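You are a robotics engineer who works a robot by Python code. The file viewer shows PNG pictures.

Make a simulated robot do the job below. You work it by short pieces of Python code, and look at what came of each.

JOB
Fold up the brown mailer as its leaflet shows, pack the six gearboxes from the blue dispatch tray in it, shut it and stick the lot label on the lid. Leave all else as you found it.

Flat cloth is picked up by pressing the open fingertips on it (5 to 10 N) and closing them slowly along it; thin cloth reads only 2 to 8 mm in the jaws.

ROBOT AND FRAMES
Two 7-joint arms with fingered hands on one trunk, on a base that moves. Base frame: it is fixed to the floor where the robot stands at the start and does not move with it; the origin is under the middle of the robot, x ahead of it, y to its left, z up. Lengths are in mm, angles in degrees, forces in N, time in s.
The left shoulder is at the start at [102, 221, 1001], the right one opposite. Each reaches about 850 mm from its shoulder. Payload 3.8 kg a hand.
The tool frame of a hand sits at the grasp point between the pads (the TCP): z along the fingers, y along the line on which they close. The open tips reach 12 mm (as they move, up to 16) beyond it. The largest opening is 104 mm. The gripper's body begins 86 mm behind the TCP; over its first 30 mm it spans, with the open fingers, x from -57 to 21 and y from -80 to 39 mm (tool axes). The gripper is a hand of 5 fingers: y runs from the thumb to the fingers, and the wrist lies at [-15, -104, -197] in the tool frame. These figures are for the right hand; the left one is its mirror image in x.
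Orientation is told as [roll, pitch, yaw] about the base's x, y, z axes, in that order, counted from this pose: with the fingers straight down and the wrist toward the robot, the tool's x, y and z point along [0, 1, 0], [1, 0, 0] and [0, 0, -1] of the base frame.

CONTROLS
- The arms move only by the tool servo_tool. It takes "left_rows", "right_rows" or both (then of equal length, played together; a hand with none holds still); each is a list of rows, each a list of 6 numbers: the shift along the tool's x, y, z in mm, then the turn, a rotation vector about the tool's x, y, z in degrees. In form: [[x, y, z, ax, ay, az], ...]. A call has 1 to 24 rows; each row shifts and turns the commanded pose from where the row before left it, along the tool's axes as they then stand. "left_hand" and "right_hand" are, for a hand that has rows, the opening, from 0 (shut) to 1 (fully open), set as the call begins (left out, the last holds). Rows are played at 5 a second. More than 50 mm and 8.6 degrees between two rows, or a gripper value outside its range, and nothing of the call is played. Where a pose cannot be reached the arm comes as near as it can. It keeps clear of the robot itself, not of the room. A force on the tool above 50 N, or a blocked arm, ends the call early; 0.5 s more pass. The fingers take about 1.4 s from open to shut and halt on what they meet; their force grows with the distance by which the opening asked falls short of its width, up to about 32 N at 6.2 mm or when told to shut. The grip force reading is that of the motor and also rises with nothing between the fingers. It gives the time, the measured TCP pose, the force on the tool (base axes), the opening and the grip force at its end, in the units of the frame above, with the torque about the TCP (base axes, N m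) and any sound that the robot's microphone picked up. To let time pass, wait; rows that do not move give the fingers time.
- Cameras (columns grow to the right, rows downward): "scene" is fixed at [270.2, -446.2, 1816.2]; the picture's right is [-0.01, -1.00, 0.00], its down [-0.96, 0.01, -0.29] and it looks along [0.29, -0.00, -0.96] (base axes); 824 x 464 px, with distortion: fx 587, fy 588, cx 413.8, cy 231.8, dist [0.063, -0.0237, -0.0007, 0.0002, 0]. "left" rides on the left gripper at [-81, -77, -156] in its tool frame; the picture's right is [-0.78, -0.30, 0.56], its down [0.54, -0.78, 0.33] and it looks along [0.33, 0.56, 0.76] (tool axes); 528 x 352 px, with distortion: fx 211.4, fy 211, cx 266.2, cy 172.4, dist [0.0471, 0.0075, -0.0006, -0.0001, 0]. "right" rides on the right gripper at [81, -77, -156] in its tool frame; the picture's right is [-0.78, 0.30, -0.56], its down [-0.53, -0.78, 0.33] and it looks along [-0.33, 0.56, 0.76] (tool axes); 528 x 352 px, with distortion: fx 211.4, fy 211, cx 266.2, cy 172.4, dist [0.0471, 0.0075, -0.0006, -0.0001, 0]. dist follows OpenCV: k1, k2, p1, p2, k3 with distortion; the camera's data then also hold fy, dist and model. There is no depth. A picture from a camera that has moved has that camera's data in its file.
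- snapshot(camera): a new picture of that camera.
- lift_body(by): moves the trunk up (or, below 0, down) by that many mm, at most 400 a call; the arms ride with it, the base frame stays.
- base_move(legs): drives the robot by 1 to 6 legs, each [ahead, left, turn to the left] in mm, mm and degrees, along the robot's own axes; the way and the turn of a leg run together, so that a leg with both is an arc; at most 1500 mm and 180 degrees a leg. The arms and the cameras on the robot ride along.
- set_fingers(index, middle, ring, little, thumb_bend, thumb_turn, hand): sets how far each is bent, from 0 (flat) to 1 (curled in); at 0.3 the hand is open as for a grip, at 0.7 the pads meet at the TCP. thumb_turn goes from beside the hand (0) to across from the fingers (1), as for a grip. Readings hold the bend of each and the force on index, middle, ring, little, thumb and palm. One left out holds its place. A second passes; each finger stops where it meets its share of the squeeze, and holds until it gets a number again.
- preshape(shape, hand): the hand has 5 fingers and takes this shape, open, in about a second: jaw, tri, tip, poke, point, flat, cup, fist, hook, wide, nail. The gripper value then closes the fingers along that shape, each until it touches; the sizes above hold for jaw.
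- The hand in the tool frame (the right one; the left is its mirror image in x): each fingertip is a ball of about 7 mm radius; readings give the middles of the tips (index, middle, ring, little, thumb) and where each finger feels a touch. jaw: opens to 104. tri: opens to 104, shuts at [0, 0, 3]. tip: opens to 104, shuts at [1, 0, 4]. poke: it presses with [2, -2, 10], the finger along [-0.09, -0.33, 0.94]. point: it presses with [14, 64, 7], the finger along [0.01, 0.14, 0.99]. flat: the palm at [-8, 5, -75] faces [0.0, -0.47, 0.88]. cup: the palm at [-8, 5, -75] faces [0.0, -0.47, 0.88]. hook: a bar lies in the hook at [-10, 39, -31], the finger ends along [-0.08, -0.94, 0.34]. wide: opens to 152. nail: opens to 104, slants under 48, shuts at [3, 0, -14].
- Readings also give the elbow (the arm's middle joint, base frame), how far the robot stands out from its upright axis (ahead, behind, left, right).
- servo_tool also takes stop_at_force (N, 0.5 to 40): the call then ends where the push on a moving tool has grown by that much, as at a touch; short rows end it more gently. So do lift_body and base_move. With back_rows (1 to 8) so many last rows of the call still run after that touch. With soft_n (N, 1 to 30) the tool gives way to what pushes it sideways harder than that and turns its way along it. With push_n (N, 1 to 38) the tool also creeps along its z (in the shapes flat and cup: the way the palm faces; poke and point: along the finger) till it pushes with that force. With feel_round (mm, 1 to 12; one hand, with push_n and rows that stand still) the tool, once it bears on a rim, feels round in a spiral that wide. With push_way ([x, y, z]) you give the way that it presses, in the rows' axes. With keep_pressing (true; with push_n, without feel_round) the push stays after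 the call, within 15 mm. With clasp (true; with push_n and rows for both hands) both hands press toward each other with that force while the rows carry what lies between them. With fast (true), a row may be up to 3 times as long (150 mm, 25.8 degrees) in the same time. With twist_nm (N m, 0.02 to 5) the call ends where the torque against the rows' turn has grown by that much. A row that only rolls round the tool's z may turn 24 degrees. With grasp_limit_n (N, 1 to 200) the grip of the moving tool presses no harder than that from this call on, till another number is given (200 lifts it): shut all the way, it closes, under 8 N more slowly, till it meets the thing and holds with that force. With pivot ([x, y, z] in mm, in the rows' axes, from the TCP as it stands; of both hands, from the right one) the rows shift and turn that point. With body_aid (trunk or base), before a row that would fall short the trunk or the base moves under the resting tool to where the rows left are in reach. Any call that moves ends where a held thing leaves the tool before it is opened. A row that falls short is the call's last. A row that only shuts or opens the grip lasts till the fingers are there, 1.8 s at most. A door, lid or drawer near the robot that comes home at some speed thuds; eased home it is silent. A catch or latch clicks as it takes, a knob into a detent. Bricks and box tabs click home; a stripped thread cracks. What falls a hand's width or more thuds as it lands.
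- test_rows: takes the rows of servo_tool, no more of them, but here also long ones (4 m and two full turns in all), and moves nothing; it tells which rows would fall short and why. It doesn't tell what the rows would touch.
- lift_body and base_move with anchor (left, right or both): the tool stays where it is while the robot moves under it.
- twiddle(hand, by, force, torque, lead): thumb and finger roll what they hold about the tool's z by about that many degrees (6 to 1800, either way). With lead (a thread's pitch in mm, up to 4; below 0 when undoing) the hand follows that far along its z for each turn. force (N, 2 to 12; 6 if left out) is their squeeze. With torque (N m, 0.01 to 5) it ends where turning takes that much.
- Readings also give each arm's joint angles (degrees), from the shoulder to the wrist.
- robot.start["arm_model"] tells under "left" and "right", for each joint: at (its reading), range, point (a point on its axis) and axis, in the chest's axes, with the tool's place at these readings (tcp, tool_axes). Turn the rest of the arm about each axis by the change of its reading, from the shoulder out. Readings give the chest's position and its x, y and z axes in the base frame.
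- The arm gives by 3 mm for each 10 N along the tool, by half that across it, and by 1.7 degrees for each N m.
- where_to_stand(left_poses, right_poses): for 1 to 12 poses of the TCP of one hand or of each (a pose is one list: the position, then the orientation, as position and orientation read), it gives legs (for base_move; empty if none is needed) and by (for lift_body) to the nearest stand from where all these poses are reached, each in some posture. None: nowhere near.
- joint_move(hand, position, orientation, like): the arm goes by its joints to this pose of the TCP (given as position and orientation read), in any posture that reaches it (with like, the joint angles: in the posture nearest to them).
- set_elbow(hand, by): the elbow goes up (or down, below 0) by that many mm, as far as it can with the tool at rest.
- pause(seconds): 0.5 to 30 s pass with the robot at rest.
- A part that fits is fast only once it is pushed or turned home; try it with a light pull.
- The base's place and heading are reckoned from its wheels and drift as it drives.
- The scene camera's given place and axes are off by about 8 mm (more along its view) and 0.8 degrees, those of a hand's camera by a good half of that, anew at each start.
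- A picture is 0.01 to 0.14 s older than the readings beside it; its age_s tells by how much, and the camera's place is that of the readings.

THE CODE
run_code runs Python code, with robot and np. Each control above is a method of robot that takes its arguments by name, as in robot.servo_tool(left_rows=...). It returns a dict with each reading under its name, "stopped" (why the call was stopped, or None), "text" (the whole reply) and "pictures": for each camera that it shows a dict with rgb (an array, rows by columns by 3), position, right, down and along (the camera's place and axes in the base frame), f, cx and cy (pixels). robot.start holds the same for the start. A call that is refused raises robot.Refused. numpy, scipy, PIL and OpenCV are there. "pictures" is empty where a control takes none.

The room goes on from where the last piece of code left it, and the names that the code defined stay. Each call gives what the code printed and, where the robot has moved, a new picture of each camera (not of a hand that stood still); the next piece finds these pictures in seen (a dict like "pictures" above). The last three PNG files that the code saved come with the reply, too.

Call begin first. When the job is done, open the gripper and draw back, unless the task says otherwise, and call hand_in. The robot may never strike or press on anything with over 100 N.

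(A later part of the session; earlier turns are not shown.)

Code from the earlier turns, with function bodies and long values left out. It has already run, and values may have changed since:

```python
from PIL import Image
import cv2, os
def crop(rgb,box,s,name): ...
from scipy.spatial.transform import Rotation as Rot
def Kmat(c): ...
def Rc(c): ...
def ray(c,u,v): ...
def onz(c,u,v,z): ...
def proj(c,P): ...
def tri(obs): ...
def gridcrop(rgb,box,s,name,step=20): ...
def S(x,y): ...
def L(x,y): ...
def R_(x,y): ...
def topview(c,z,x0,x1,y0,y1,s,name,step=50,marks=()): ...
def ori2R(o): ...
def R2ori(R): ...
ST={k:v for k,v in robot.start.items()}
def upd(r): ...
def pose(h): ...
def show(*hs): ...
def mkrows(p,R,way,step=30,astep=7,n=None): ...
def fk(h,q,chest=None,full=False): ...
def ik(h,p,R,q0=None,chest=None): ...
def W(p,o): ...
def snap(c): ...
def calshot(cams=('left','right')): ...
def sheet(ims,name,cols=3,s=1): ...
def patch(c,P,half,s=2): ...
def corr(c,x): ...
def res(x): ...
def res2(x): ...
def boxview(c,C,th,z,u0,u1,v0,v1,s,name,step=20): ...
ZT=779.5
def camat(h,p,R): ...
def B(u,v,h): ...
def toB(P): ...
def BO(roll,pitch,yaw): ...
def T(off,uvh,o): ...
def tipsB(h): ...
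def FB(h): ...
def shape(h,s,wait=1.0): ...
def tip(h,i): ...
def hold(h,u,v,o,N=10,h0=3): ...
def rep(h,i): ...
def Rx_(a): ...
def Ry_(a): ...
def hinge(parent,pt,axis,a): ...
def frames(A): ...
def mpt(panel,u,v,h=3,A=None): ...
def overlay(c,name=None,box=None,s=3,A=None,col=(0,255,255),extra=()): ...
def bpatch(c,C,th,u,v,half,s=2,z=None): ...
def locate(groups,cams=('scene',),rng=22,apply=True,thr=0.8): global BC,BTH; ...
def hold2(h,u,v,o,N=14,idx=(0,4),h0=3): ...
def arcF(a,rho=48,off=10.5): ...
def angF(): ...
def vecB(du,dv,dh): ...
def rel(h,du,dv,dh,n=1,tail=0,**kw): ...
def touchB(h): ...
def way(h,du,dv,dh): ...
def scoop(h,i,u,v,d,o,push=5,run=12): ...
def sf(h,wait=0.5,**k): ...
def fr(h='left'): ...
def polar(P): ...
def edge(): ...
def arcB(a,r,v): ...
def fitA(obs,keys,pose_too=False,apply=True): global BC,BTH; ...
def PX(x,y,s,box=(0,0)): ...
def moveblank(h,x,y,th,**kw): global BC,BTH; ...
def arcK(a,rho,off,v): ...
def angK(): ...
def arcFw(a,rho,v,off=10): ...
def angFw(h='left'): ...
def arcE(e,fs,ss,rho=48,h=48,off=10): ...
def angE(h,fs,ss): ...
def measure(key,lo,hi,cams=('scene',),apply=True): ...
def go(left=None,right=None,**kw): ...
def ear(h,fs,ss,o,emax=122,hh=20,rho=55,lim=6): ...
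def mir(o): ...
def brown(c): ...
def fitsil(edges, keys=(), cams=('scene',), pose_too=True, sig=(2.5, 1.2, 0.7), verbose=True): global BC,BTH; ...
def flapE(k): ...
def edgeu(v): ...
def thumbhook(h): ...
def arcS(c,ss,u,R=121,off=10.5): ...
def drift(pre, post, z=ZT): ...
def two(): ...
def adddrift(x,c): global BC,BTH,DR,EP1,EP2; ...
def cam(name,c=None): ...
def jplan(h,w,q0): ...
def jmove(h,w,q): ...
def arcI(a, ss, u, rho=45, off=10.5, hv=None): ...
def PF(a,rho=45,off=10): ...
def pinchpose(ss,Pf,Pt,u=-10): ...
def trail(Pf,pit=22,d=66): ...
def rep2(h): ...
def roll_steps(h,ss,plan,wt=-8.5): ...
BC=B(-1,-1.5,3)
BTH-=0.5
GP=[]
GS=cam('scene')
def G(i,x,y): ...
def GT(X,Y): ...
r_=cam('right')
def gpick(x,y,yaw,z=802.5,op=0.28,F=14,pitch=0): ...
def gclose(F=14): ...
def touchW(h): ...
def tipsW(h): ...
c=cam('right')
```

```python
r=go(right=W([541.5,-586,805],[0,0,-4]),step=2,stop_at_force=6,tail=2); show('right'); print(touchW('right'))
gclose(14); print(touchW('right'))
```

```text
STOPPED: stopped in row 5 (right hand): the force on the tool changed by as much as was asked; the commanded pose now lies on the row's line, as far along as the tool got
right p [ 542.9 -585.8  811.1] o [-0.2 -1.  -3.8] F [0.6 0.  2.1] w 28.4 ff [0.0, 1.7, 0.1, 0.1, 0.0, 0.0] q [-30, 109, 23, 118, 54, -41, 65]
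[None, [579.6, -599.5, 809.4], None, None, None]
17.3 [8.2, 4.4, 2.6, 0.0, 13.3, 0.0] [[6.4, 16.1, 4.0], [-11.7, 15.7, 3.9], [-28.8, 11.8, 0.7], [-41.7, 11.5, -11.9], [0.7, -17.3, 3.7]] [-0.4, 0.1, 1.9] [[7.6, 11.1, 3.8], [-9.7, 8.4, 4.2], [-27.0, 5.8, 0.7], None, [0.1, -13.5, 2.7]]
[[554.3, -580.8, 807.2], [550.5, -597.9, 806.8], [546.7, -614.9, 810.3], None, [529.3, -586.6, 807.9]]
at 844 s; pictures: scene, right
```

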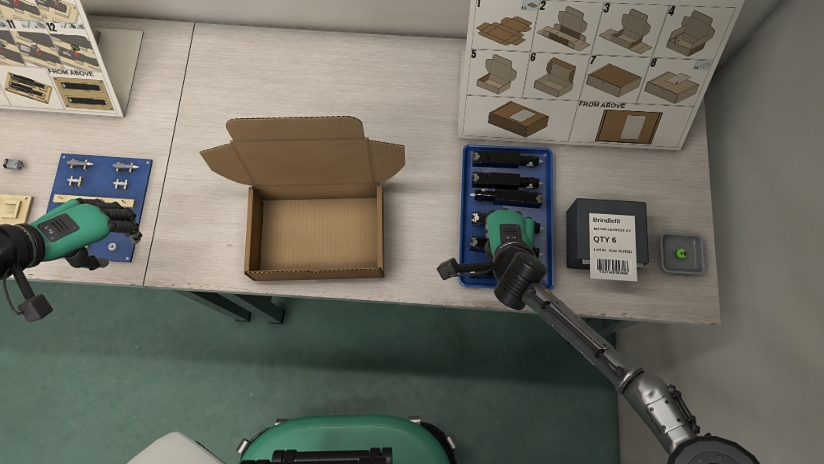

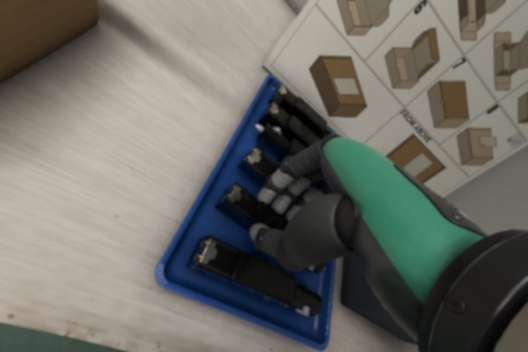

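```python
p,R=pose('right'); go(right=(p+[-5,0,0],R),step=2,sync=True,tail=1); print(ST['right_force'])
upd(robot.servo_tool(right_rows=[[0]*6]*5,right_hand=0.26))
r=go(right=W([537,-586,805],[0,0,-8]),step=2,stop_at_force=5,tail=2); show('right'); print(touchW('right'))
gclose(14); print(touchW('right'))
crop(snap('right')['rgb'],(130,60,400,330),4,'r.png')
```

```text
[0.4, -0.2, 1.5]
right p [ 537.2 -584.6  803.7] o [-0.3  0.2 -7.8] F [-0.7  0.1 -1.1] w 25.0 ff [0.0, 0.0, 0.0, 0.0, 0.0, 0.0] q [-32, 110, 24, 119, 53, -44, 71]
[[549.2, -578.5, 799.3], [545.1, -595.7, 799.5], [540.4, -611.9, 803.0], None, [524.6, -583.1, 800.7]]
17.7 [8.1, 3.1, 1.9, 0.0, 13.2, 0.0] [[6.0, 16.6, 4.2], [-10.6, 15.7, 4.2], [-27.8, 14.0, 0.5], [-43.3, 12.0, -11.7], [0.8, -17.0, 2.4]] [0.4, 0.5, -0.4] [[7.3, 12.2, 4.3], [-10.2, 9.7, 4.5], [-27.6, 7.6, 0.2], None, [-0.4, -11.9, 3.4]]
[[550.3, -579.1, 799.2], [545.4, -596.1, 799.1], [541.0, -613.1, 803.5], None, [525.3, -583.5, 800.2]]
at 850 s; pictures: scene, right, r.png
```

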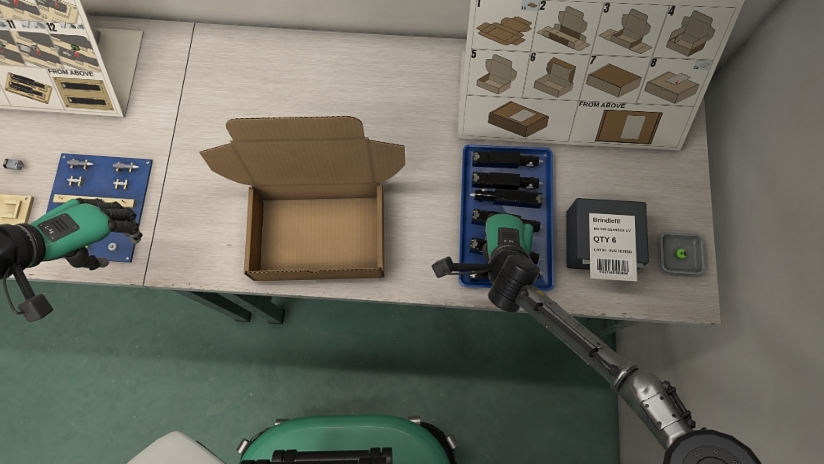

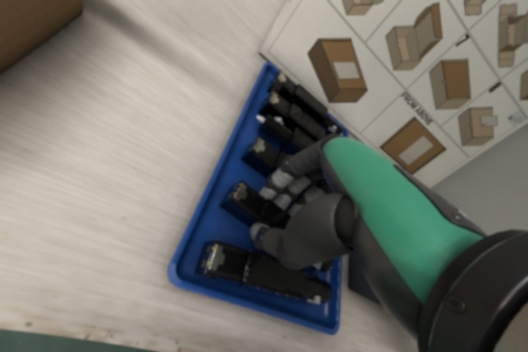

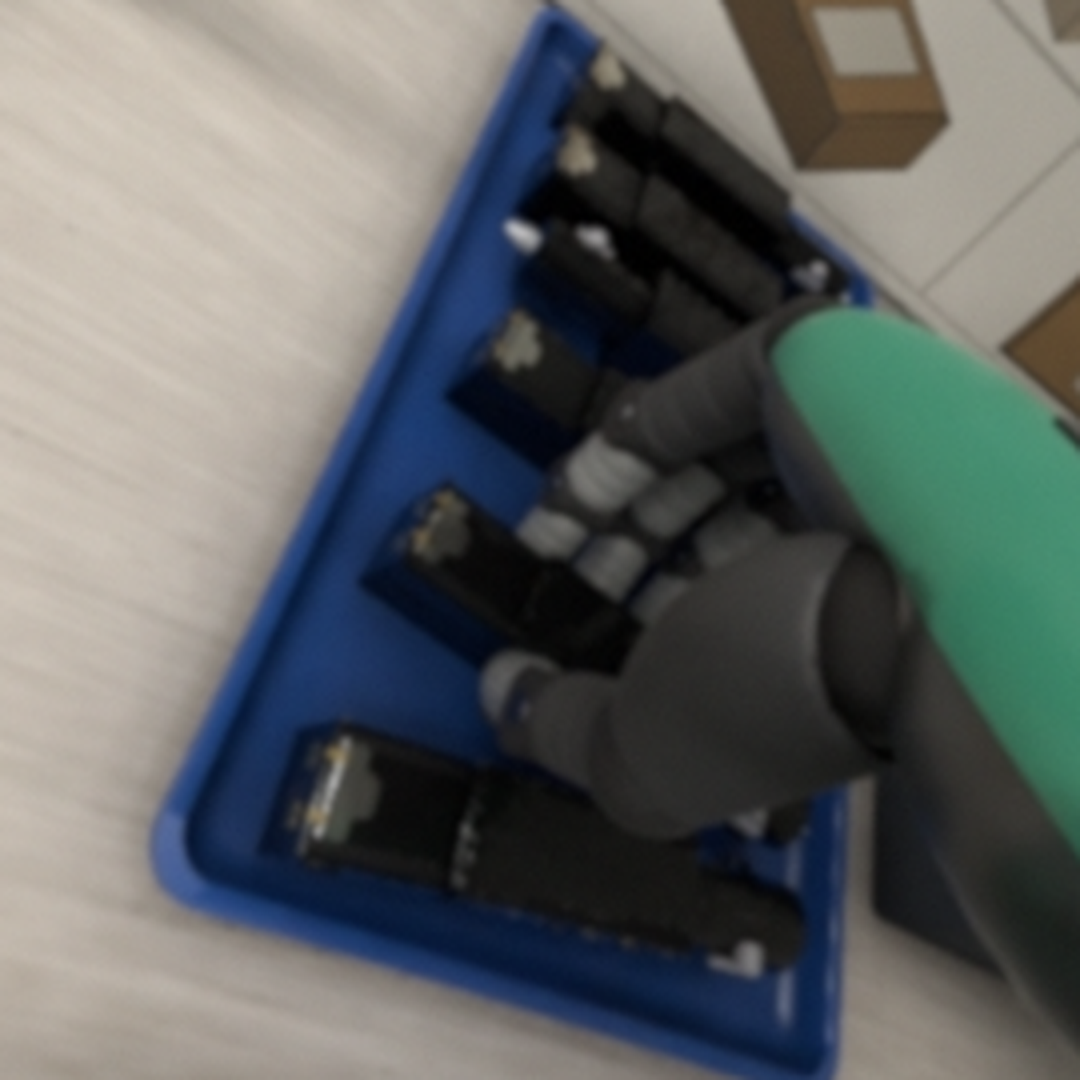

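```python
p0,R0g=pose('right'); go(right=(p0+[0,0,25],R0g),step=6,sync=True,tail=2); print(ST['right_force'],ST['right_torque'],ST['right_width'],ST['right_touch'])
go(right=(p0+[0,0,110],R0g),step=20)
def inhand():
    t=ST['right_touch']; a=np.array([x for x in t[:3] if x is not None]); k=np.polyfit(a[:,0],a[:,1],1); return np.degrees(np.arctan(k[0]))
ih=inhand(); print(ih)
ws=[W([520,-470,915],[0,0,45]),T([0,0,0],(-23,45,135),(0,0,90+ih))]
go(right=ws+[T([0,0,0],(-23,45,25),(0,0,90+ih))],test=True)
r=go(right=ws,step=20,astep=5,tail=2); show('right')
overlay(cam('scene'),'s.png',(180,80,480,340)); overlay(cam('right'),'r.png',(100,20,400,330),3.5);
```

```text
[-0.2, 0.0, 0.0] [0.03, 0.02, 0.0] 18.0 [[7.2, 11.7, 4.1], [-9.7, 10.7, 4.3], [-25.5, 8.3, 0.4], None, [-0.4, -11.9, 3.0]]
5.175796703304811
right hand would fall short: row 4, 5 (row 4: joint 1, 2 at its end (1 is at the shoulder); short by 32.0 mm and 6.0 degrees; another posture of the arm reaches the last pose; with body_aid the robot looks for a place from which the rows are in reach)
TXT: right hand out of reach, approached as far as the arm can: row 23 (row 23: joint 1, 2 at its end (1 is at the shoulder); short by 12.0 mm and 2.0 degrees)
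  off target right [ -4.2 -31.    3.7] 6.4
right p [ 545.  -259.3  918.2] o [-0.1 -0.2 89.6] F [ 0.4 -0.3 -0.4] w 17.9 ff [7.9, 2.2, 1.9, 0.0, 12.1, 0.0] q [-65, 146, 79, 90, 125, -57, -43]
at 859 s; pictures: scene, right, s.png, r.png
```

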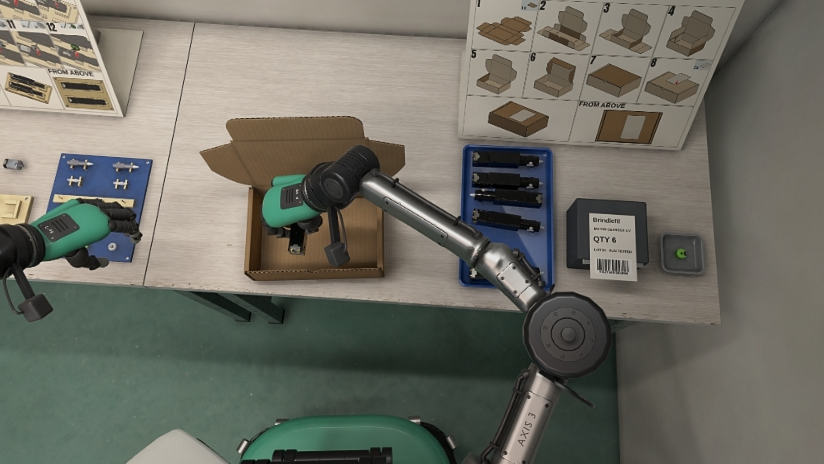

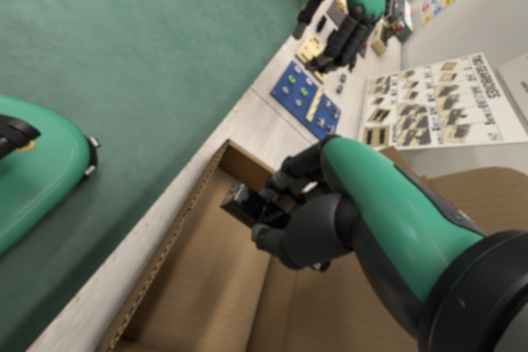

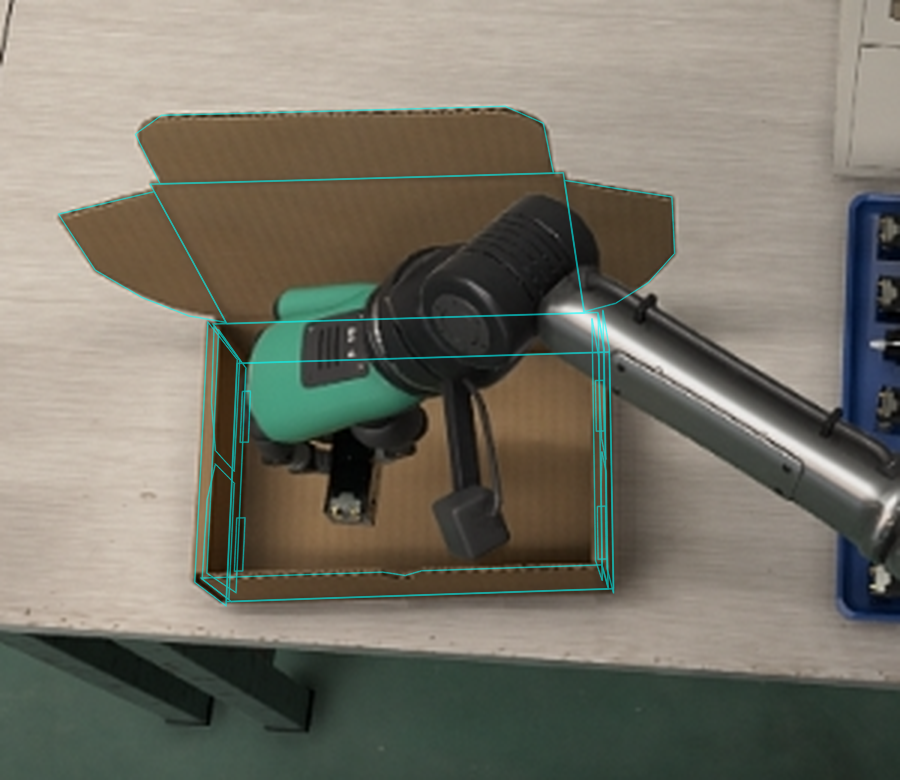

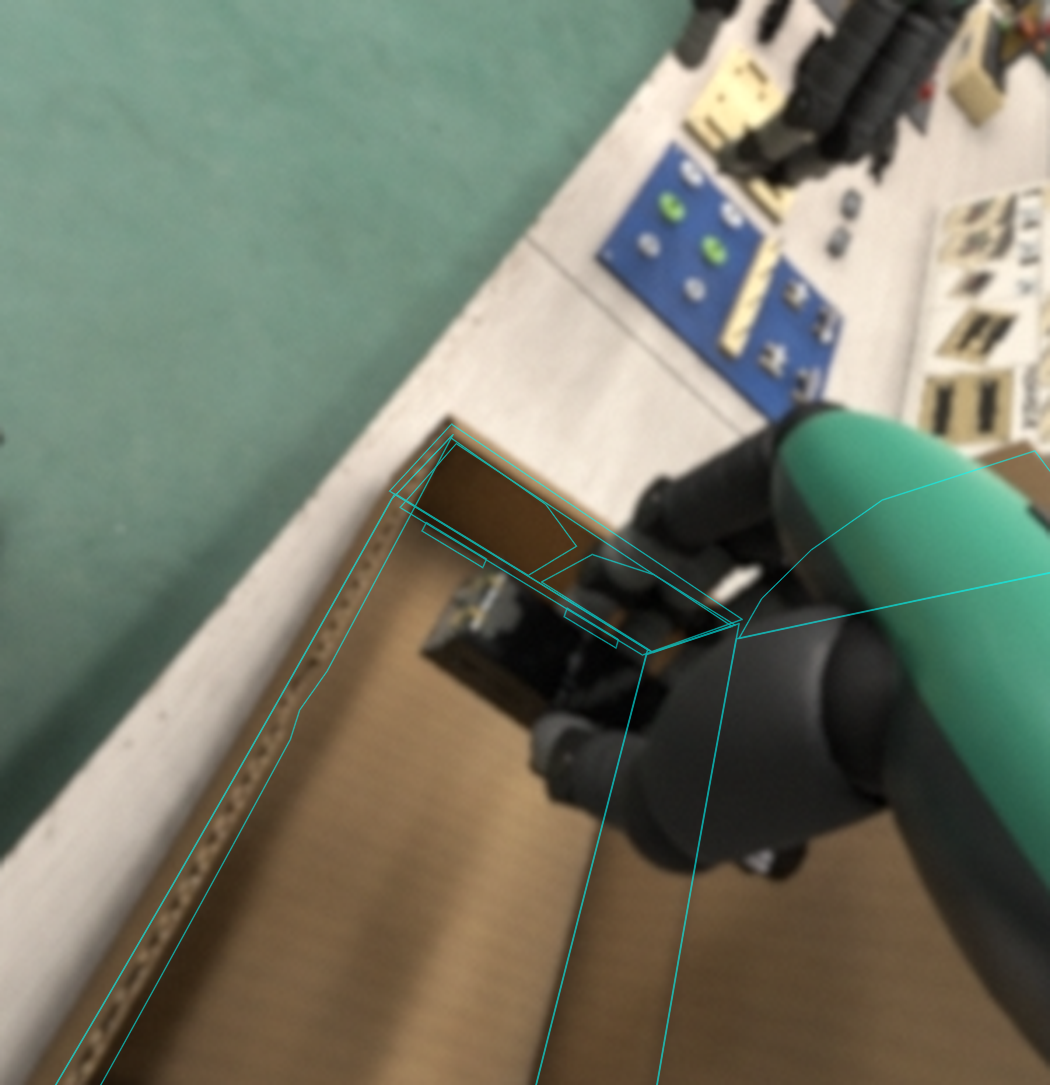

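```python
go(right=W([500,-500,940],[0,0,45]),step=20,astep=5,tail=1); show('right')
wj=W([500,-500,940],[0,0,45]); q=jplan('right',wj,[45,40,-35,110,70,-80,0])
def drawgb(c,p,R,name,box,s,ih=5,x0=41,top=-6.5):
    Rz=Rot.from_euler('z',ih,degrees=True).as_matrix()
    im=np.array(Image.fromarray(c['rgb']).crop(box).resize((int((box[2]-box[0])*s),int((box[3]-box[1])*s)),Image.LANCZOS))
    def ln(a,b,col=(0,255,255)):
        uv=(proj(c,[p+R@Rz@np.array(a,float),p+R@Rz@np.array(b,float)])-box[:2]+.5)*s; cv2.line(im,tuple(uv[0].astype(int)),tuple(uv[1].astype(int)),col,1,cv2.LINE_AA)
    for (xa,xb,w,z0,z1) in ((x0,x0-88,10.5,top,top+27),(x0-88,x0-122,9,top+5,top+24)):
        for y in(-w,w):
            for z in(z0,z1): ln((xa,y,z),(xb,y,z))
            for x in(xa,xb): ln((x,y,z0),(x,y,z1))
        for x in(xa,xb):
            for z in(z0,z1): ln((x,-w,z),(x,w,z))
    ln((x0-122,0,top+13),(x0-130,0,top+13),(255,0,0))
    Image.fromarray(im).save(name)
drawgb(cam('right'),*pose('right'),'r.png',(190,140,370,300),6); drawgb(cam('scene'),*pose('right'),'s.png',(390,170,510,270),8)
```

```text
right p [ 500.2 -501.7  938.2] o [-0.1  0.1 45.3] F [-0.4  0.8 -0.8] w 17.5 ff [8.1, 1.6, 2.1, 0.1, 11.9, 0.0] q [-30, 101, 48, 119, 106, -54, -10]
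[ 43.2  59.3  -9.7 119.6  81.8 -86.4  -7.2] 0.0
   [ 501.1 -499.6  938.4] [-0.1  0.1 45.2] elbow [ 160.  -759.6 1126.8]
   [ 493.9 -552.6  941.3] [-1.3  0.9 39.1] elbow [ 128.3 -768.3 1099.3]
   [ 486.1 -577.   936.5] [-0.4  0.7 35.8] elbow [ 114.7 -769.5 1060.4]
   [ 484.7 -572.8  929.7] [ 1.2  0.2 35.8] elbow [ 122.4 -762.8 1018.8]
   [ 490.7 -544.6  929. ] [ 1.8 -0.2 39.1] elbow [ 150.8 -748.4  983.9]
   [ 500. -500.  940.] [ 0.  0. 45.] elbow [ 195.4 -726.5  964.1]
at 863 s; pictures: scene, right, r.png, s.png
```

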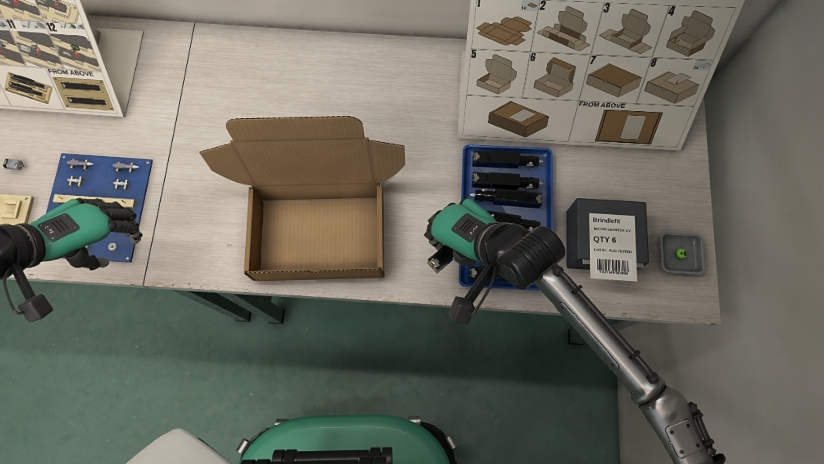

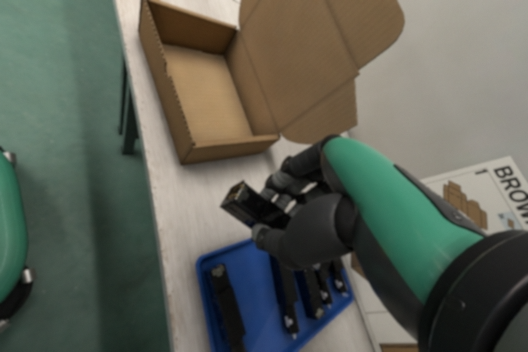

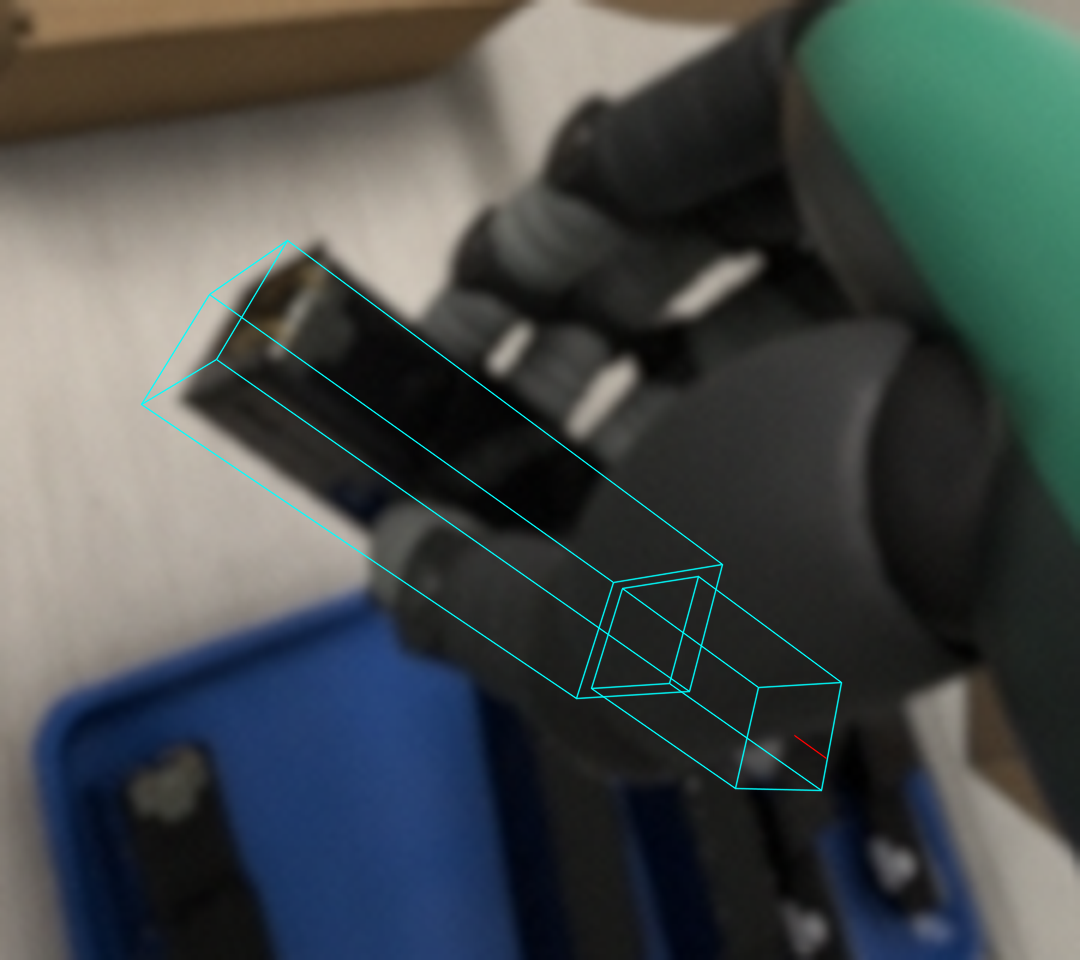

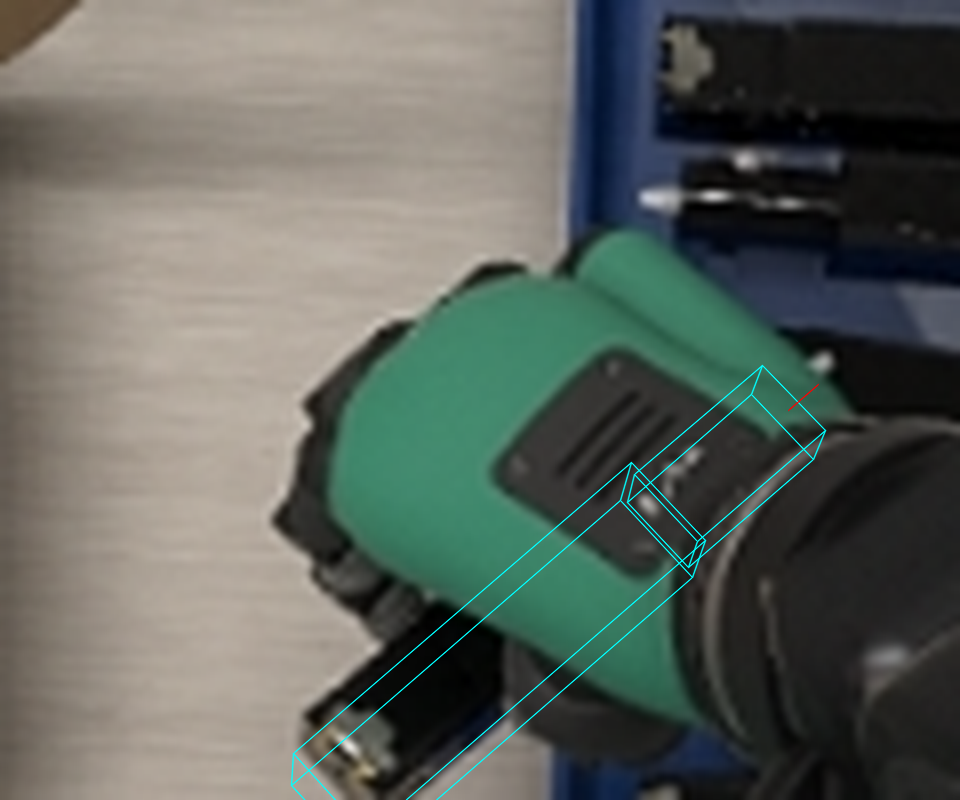

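```python
jmove('right',wj,q); print(ST['right_width'])
def gplace(v,u=-26,ih=4,zg=24.2,open_to=0.27,side=0):
    # zg: TCP height over the table at the pick; the box floor is about as high as the tray floor
    o=(0,0,90+ih)
    r=go(right=[T([0,0,0],(u,v-20,135),o),T([0,0,0],(u,v,105),o)],step=20,astep=5,tail=1); assert not r['stopped'] and 'out of reach' not in r['text']
    r=go(right=T([0,0,0],(u,v,zg+14),o),step=8,stop_at_force=3,tail=2)
    if r['stopped']: rep2('right'); return False
    r=go(right=T([0,0,0],(u,v,zg-5),o),step=2,stop_at_force=2.5); print('down',toB(pose('right')[0]),FB('right'),ST['right_finger forces'])
    return True
gplace(50)
overlay(cam('right'),'r.png',(100,20,400,330),3.5);
```

```text
right p [ 499.3 -500.5  940.8] o [ 0.1 -0.2 44.8] F [ 0.1 -0.5  0.1] w 16.1 ff [8.1, 1.8, 1.7, 0.1, 11.7, 0.0] q [43, 60, -11, 120, 82, -85, -7]
16.1
STOPPED: stopped in row 9 (right hand): the force on the tool changed by as much as was asked; the commanded pose now lies on the row's line, as far along as the tool got
down [-25.9  50.2  24.8] [0.9 0.2 0.1] [8.0, 2.7, 1.5, 0.0, 12.4, 0.0]
at 875 s; pictures: scene, right, r.png
```

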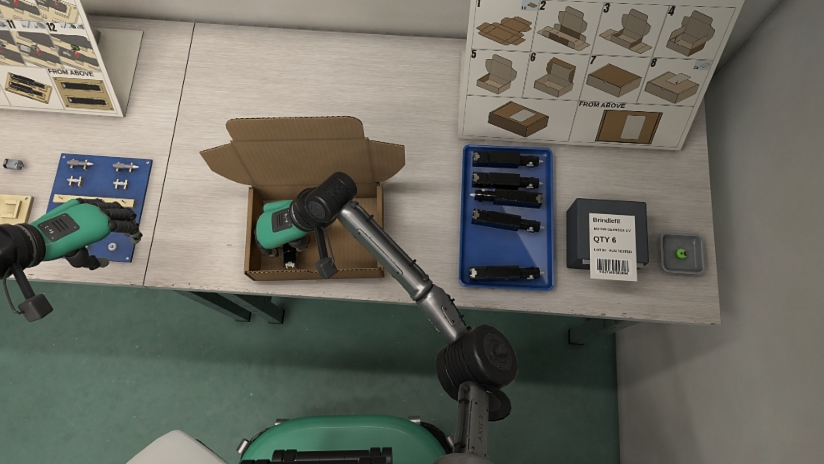

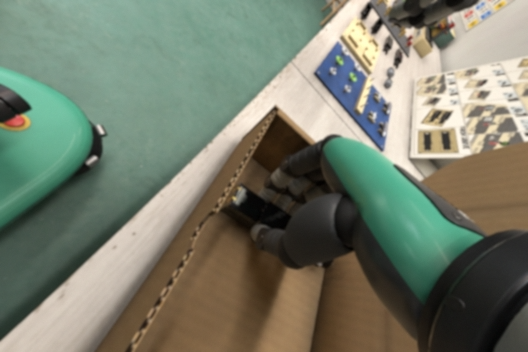

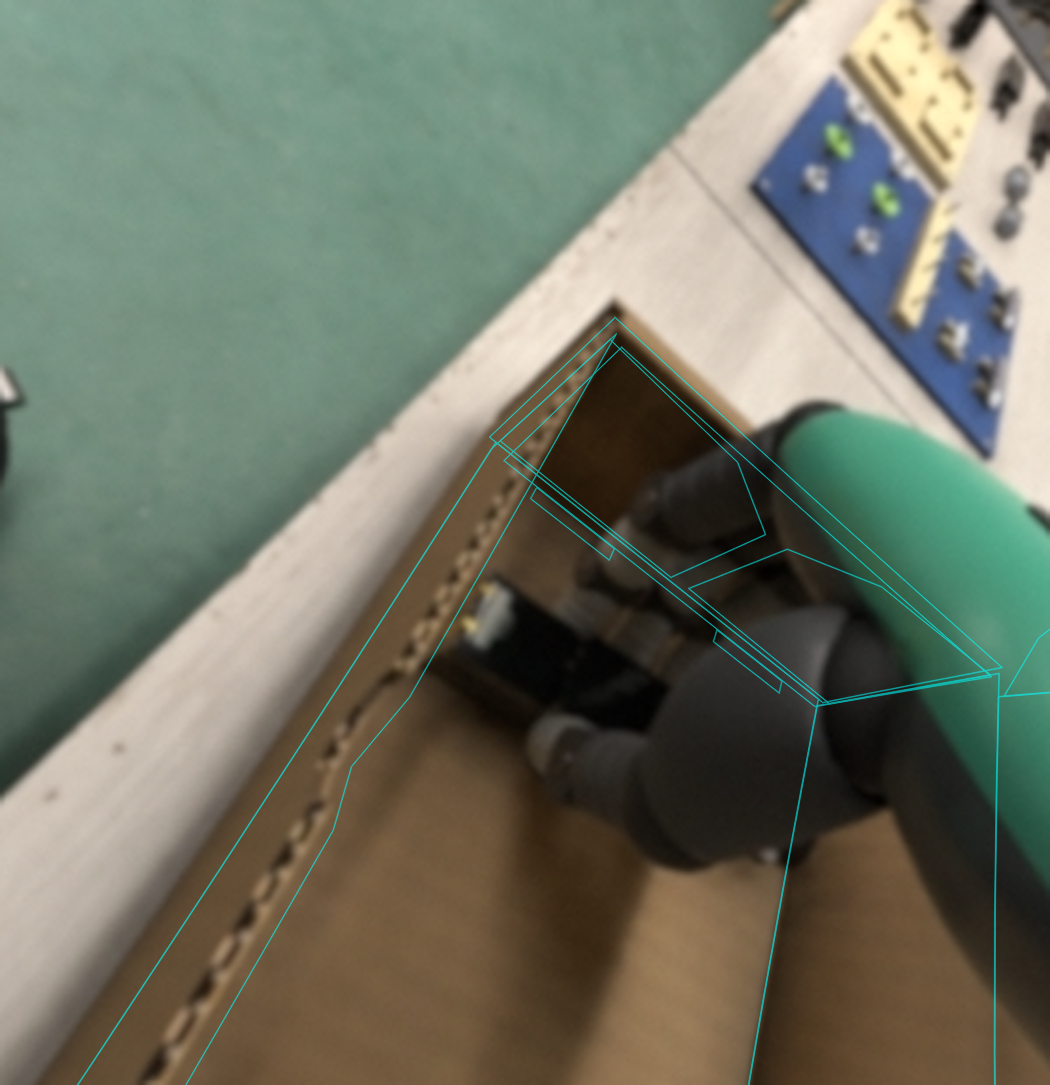

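```python
o=(0,0,94)
r=go(right=[T([0,0,0],(-26,50,29),o),T([0,0,0],(-26,-45,29),o)],step=8,stop_at_force=3); assert not r['stopped']
r=go(right=T([0,0,0],(-26,-45,20),o),step=2,stop_at_force=2.5); print(toB(pose('right')[0]),FB('right'))
def grelease(op=0.27):
    upd(robot.servo_tool(right_rows=[[0]*6]*4,right_hand=op)); print('released',ST['right_width'],ST['right_finger forces'],FB('right'))
    p,R=pose('right'); go(right=(p+[0,0,25],R),step=8,sync=True); go(right=(p+[0,0,100],R),step=25)
grelease()
go(right=W([470,-480,930],[0,0,45]),tail=1)
def traymap(name='gt.png'): 
    s_=cam('scene'); topview(s_,809,450,770,-720,-500,4,name,step=20); return s_
go(right=W([440,-560,930],[0,0,10]),tail=1); show('right')
s_=traymap(); boxview(s_,BC,BTH,809,-90,90,-130,130,4,'bv.png');
```

```text
STOPPED: stopped in row 5 (right hand): the force on the tool changed by as much as was asked; the commanded pose now lies on the row's line, as far along as the tool got
[-27.5 -44.5  24. ] [-0.8  0.3  2.9]
released 27.1 [0.0, 0.1, 0.1, 0.0, 0.0, 0.1] [-0.6 -0.8  0.9]
right p [ 439.5 -561.5  930.2] o [-0.2  0.3  9.8] F [0.4 0.4 0.2] w 27.1 ff [0.1, 0.1, 0.0, 0.0, 0.0, 0.0] q [5, 63, 26, 138, 67, -88, 24]
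at 889 s; pictures: scene, right, gt.png, bv.png
```

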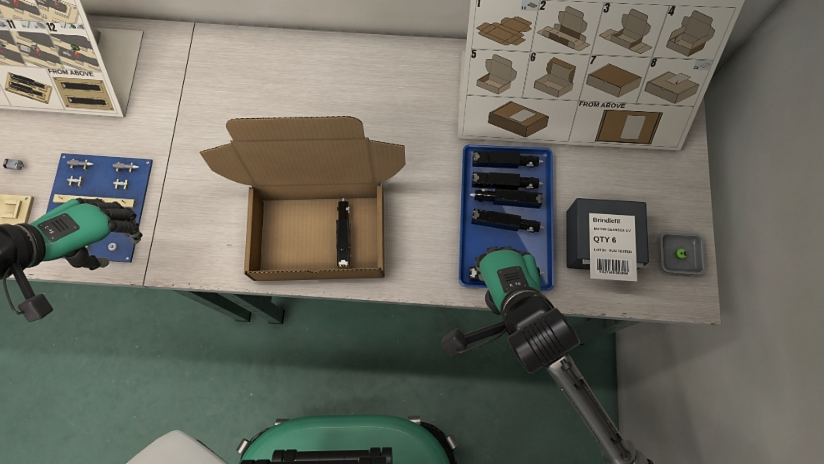

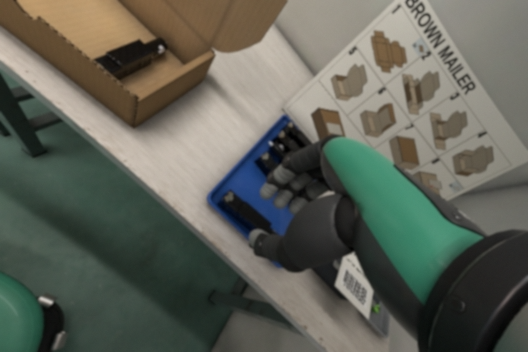

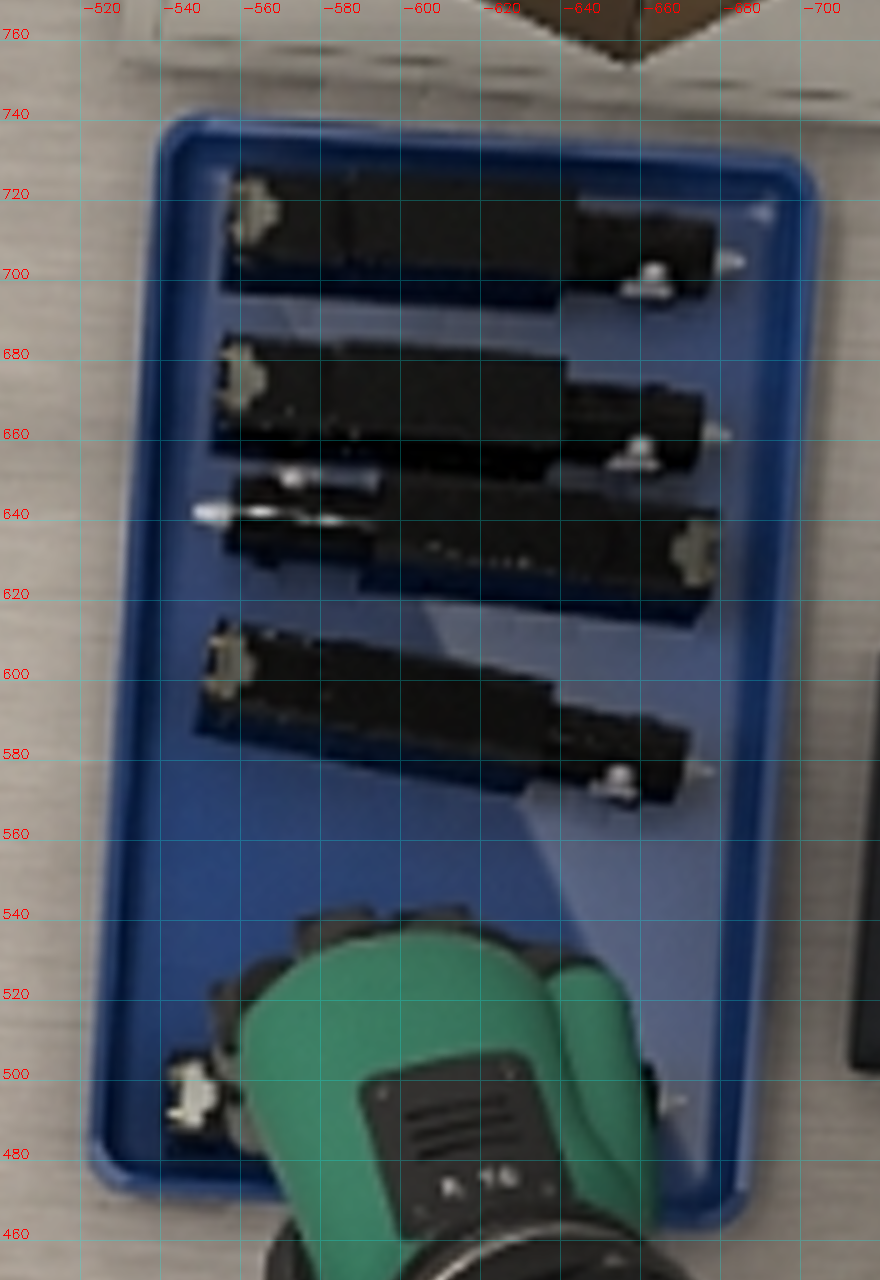

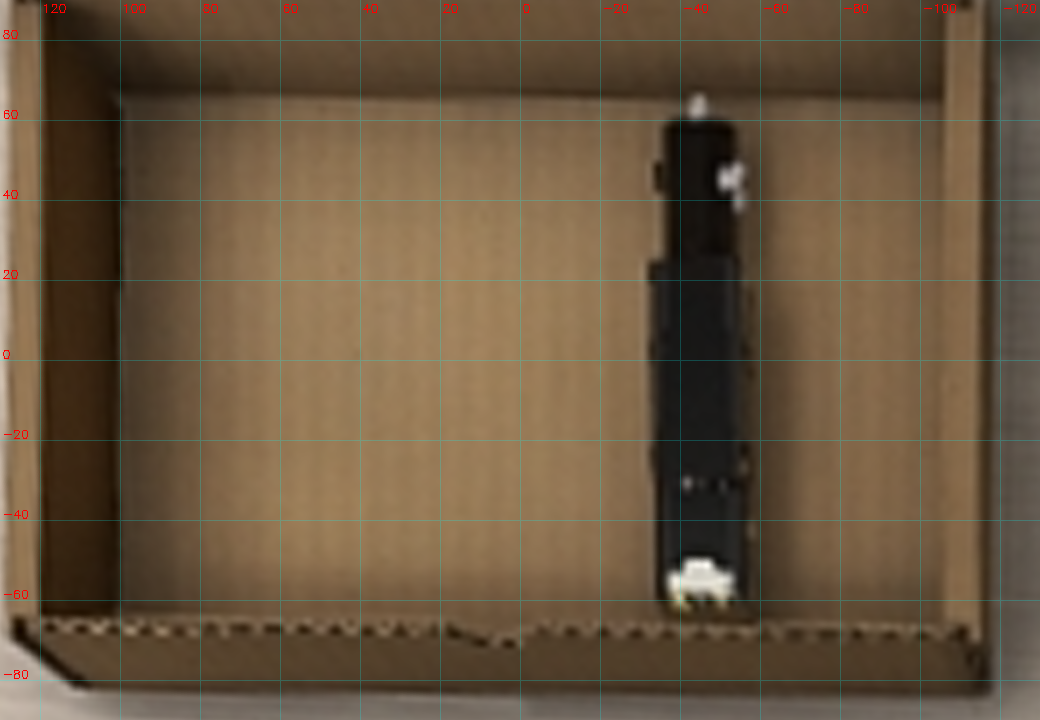

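```python
s_=traymap()
crop(s_['rgb'],(200,60,720,400),2.5,'sc.png')
r_=cam('right'); crop(r_['rgb'],(0,0,528,352),2,'r.png')
print(pose('right'))
```

```text
(array([ 439.5, -561.5,  930.2]), array([[-0.2,  1. , -0. ],
       [ 1. ,  0.2, -0. ],
       [-0. , -0. , -1. ]]))
at 889 s; pictures: gt.png, sc.png, r.png
```

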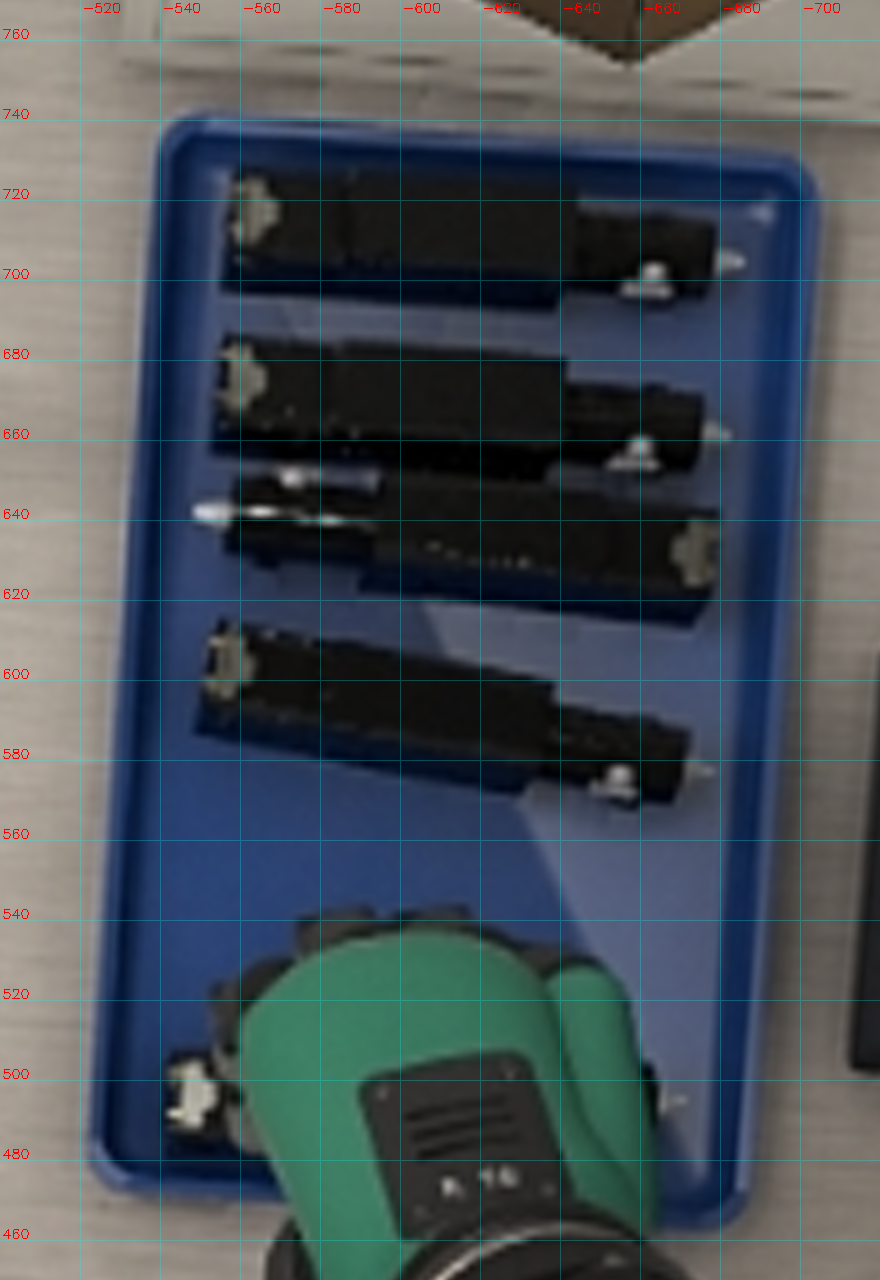

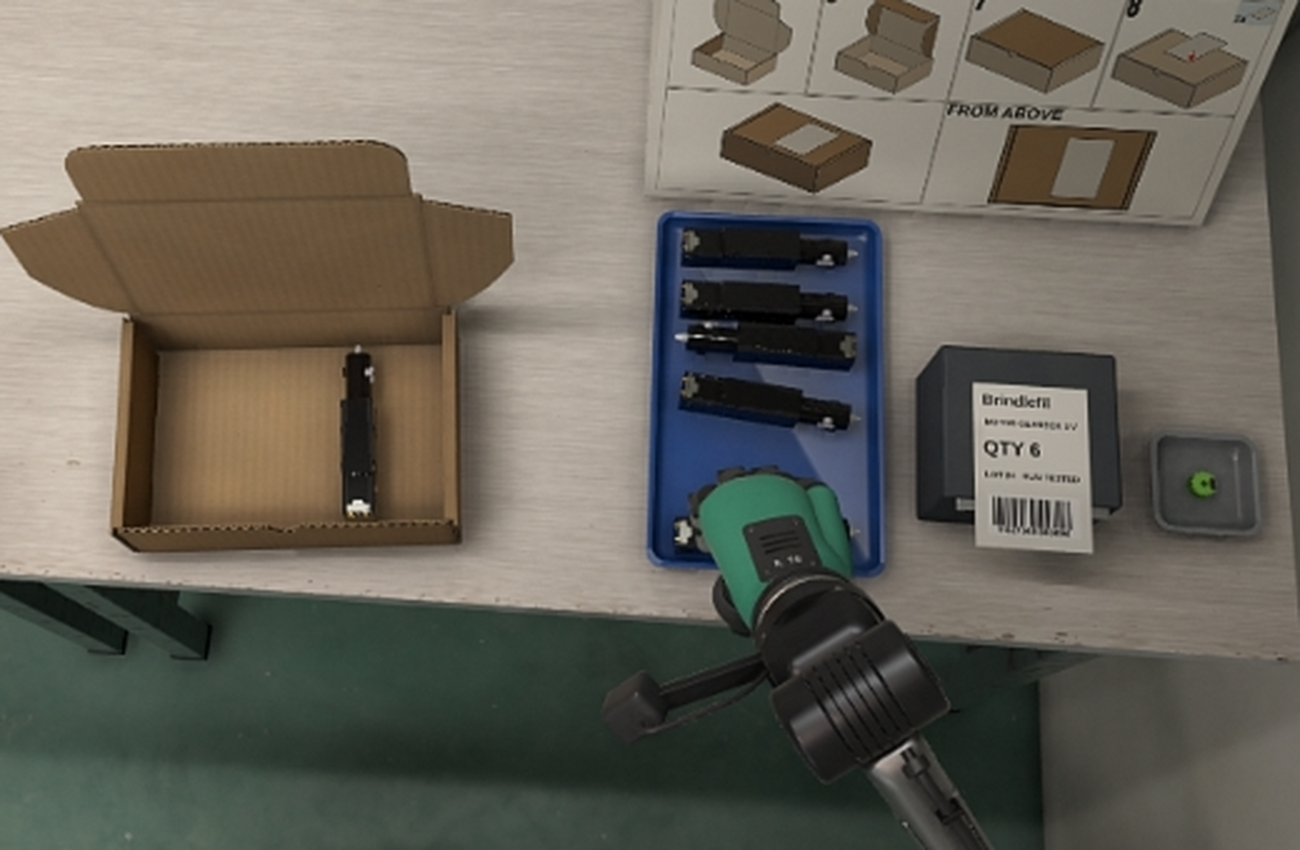

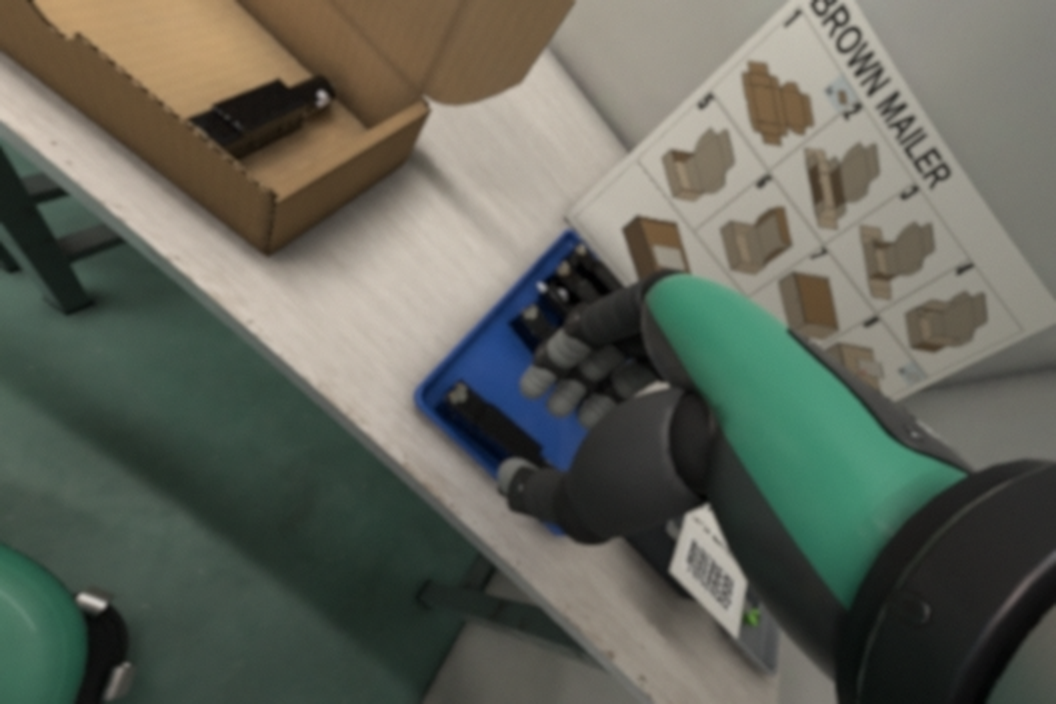

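```python
r=go(right=W([440,-450,935],[0,0,20]),step=25,tail=2); show('right')
s_=traymap()
im=topview(s_,809,450,570,-700,-510,6,'g1.png',step=10)
```

```text
right p [ 438.8 -449.1  936. ] o [-0.4  0.1 19.9] F [ 0.6  0.4 -0.3] w 27.1 ff [0.0, 0.1, 0.1, 0.0, 0.0, 0.0] q [44, 67, -18, 142, 66, -86, 37]
at 890 s; pictures: scene, right, gt.png, g1.png
```

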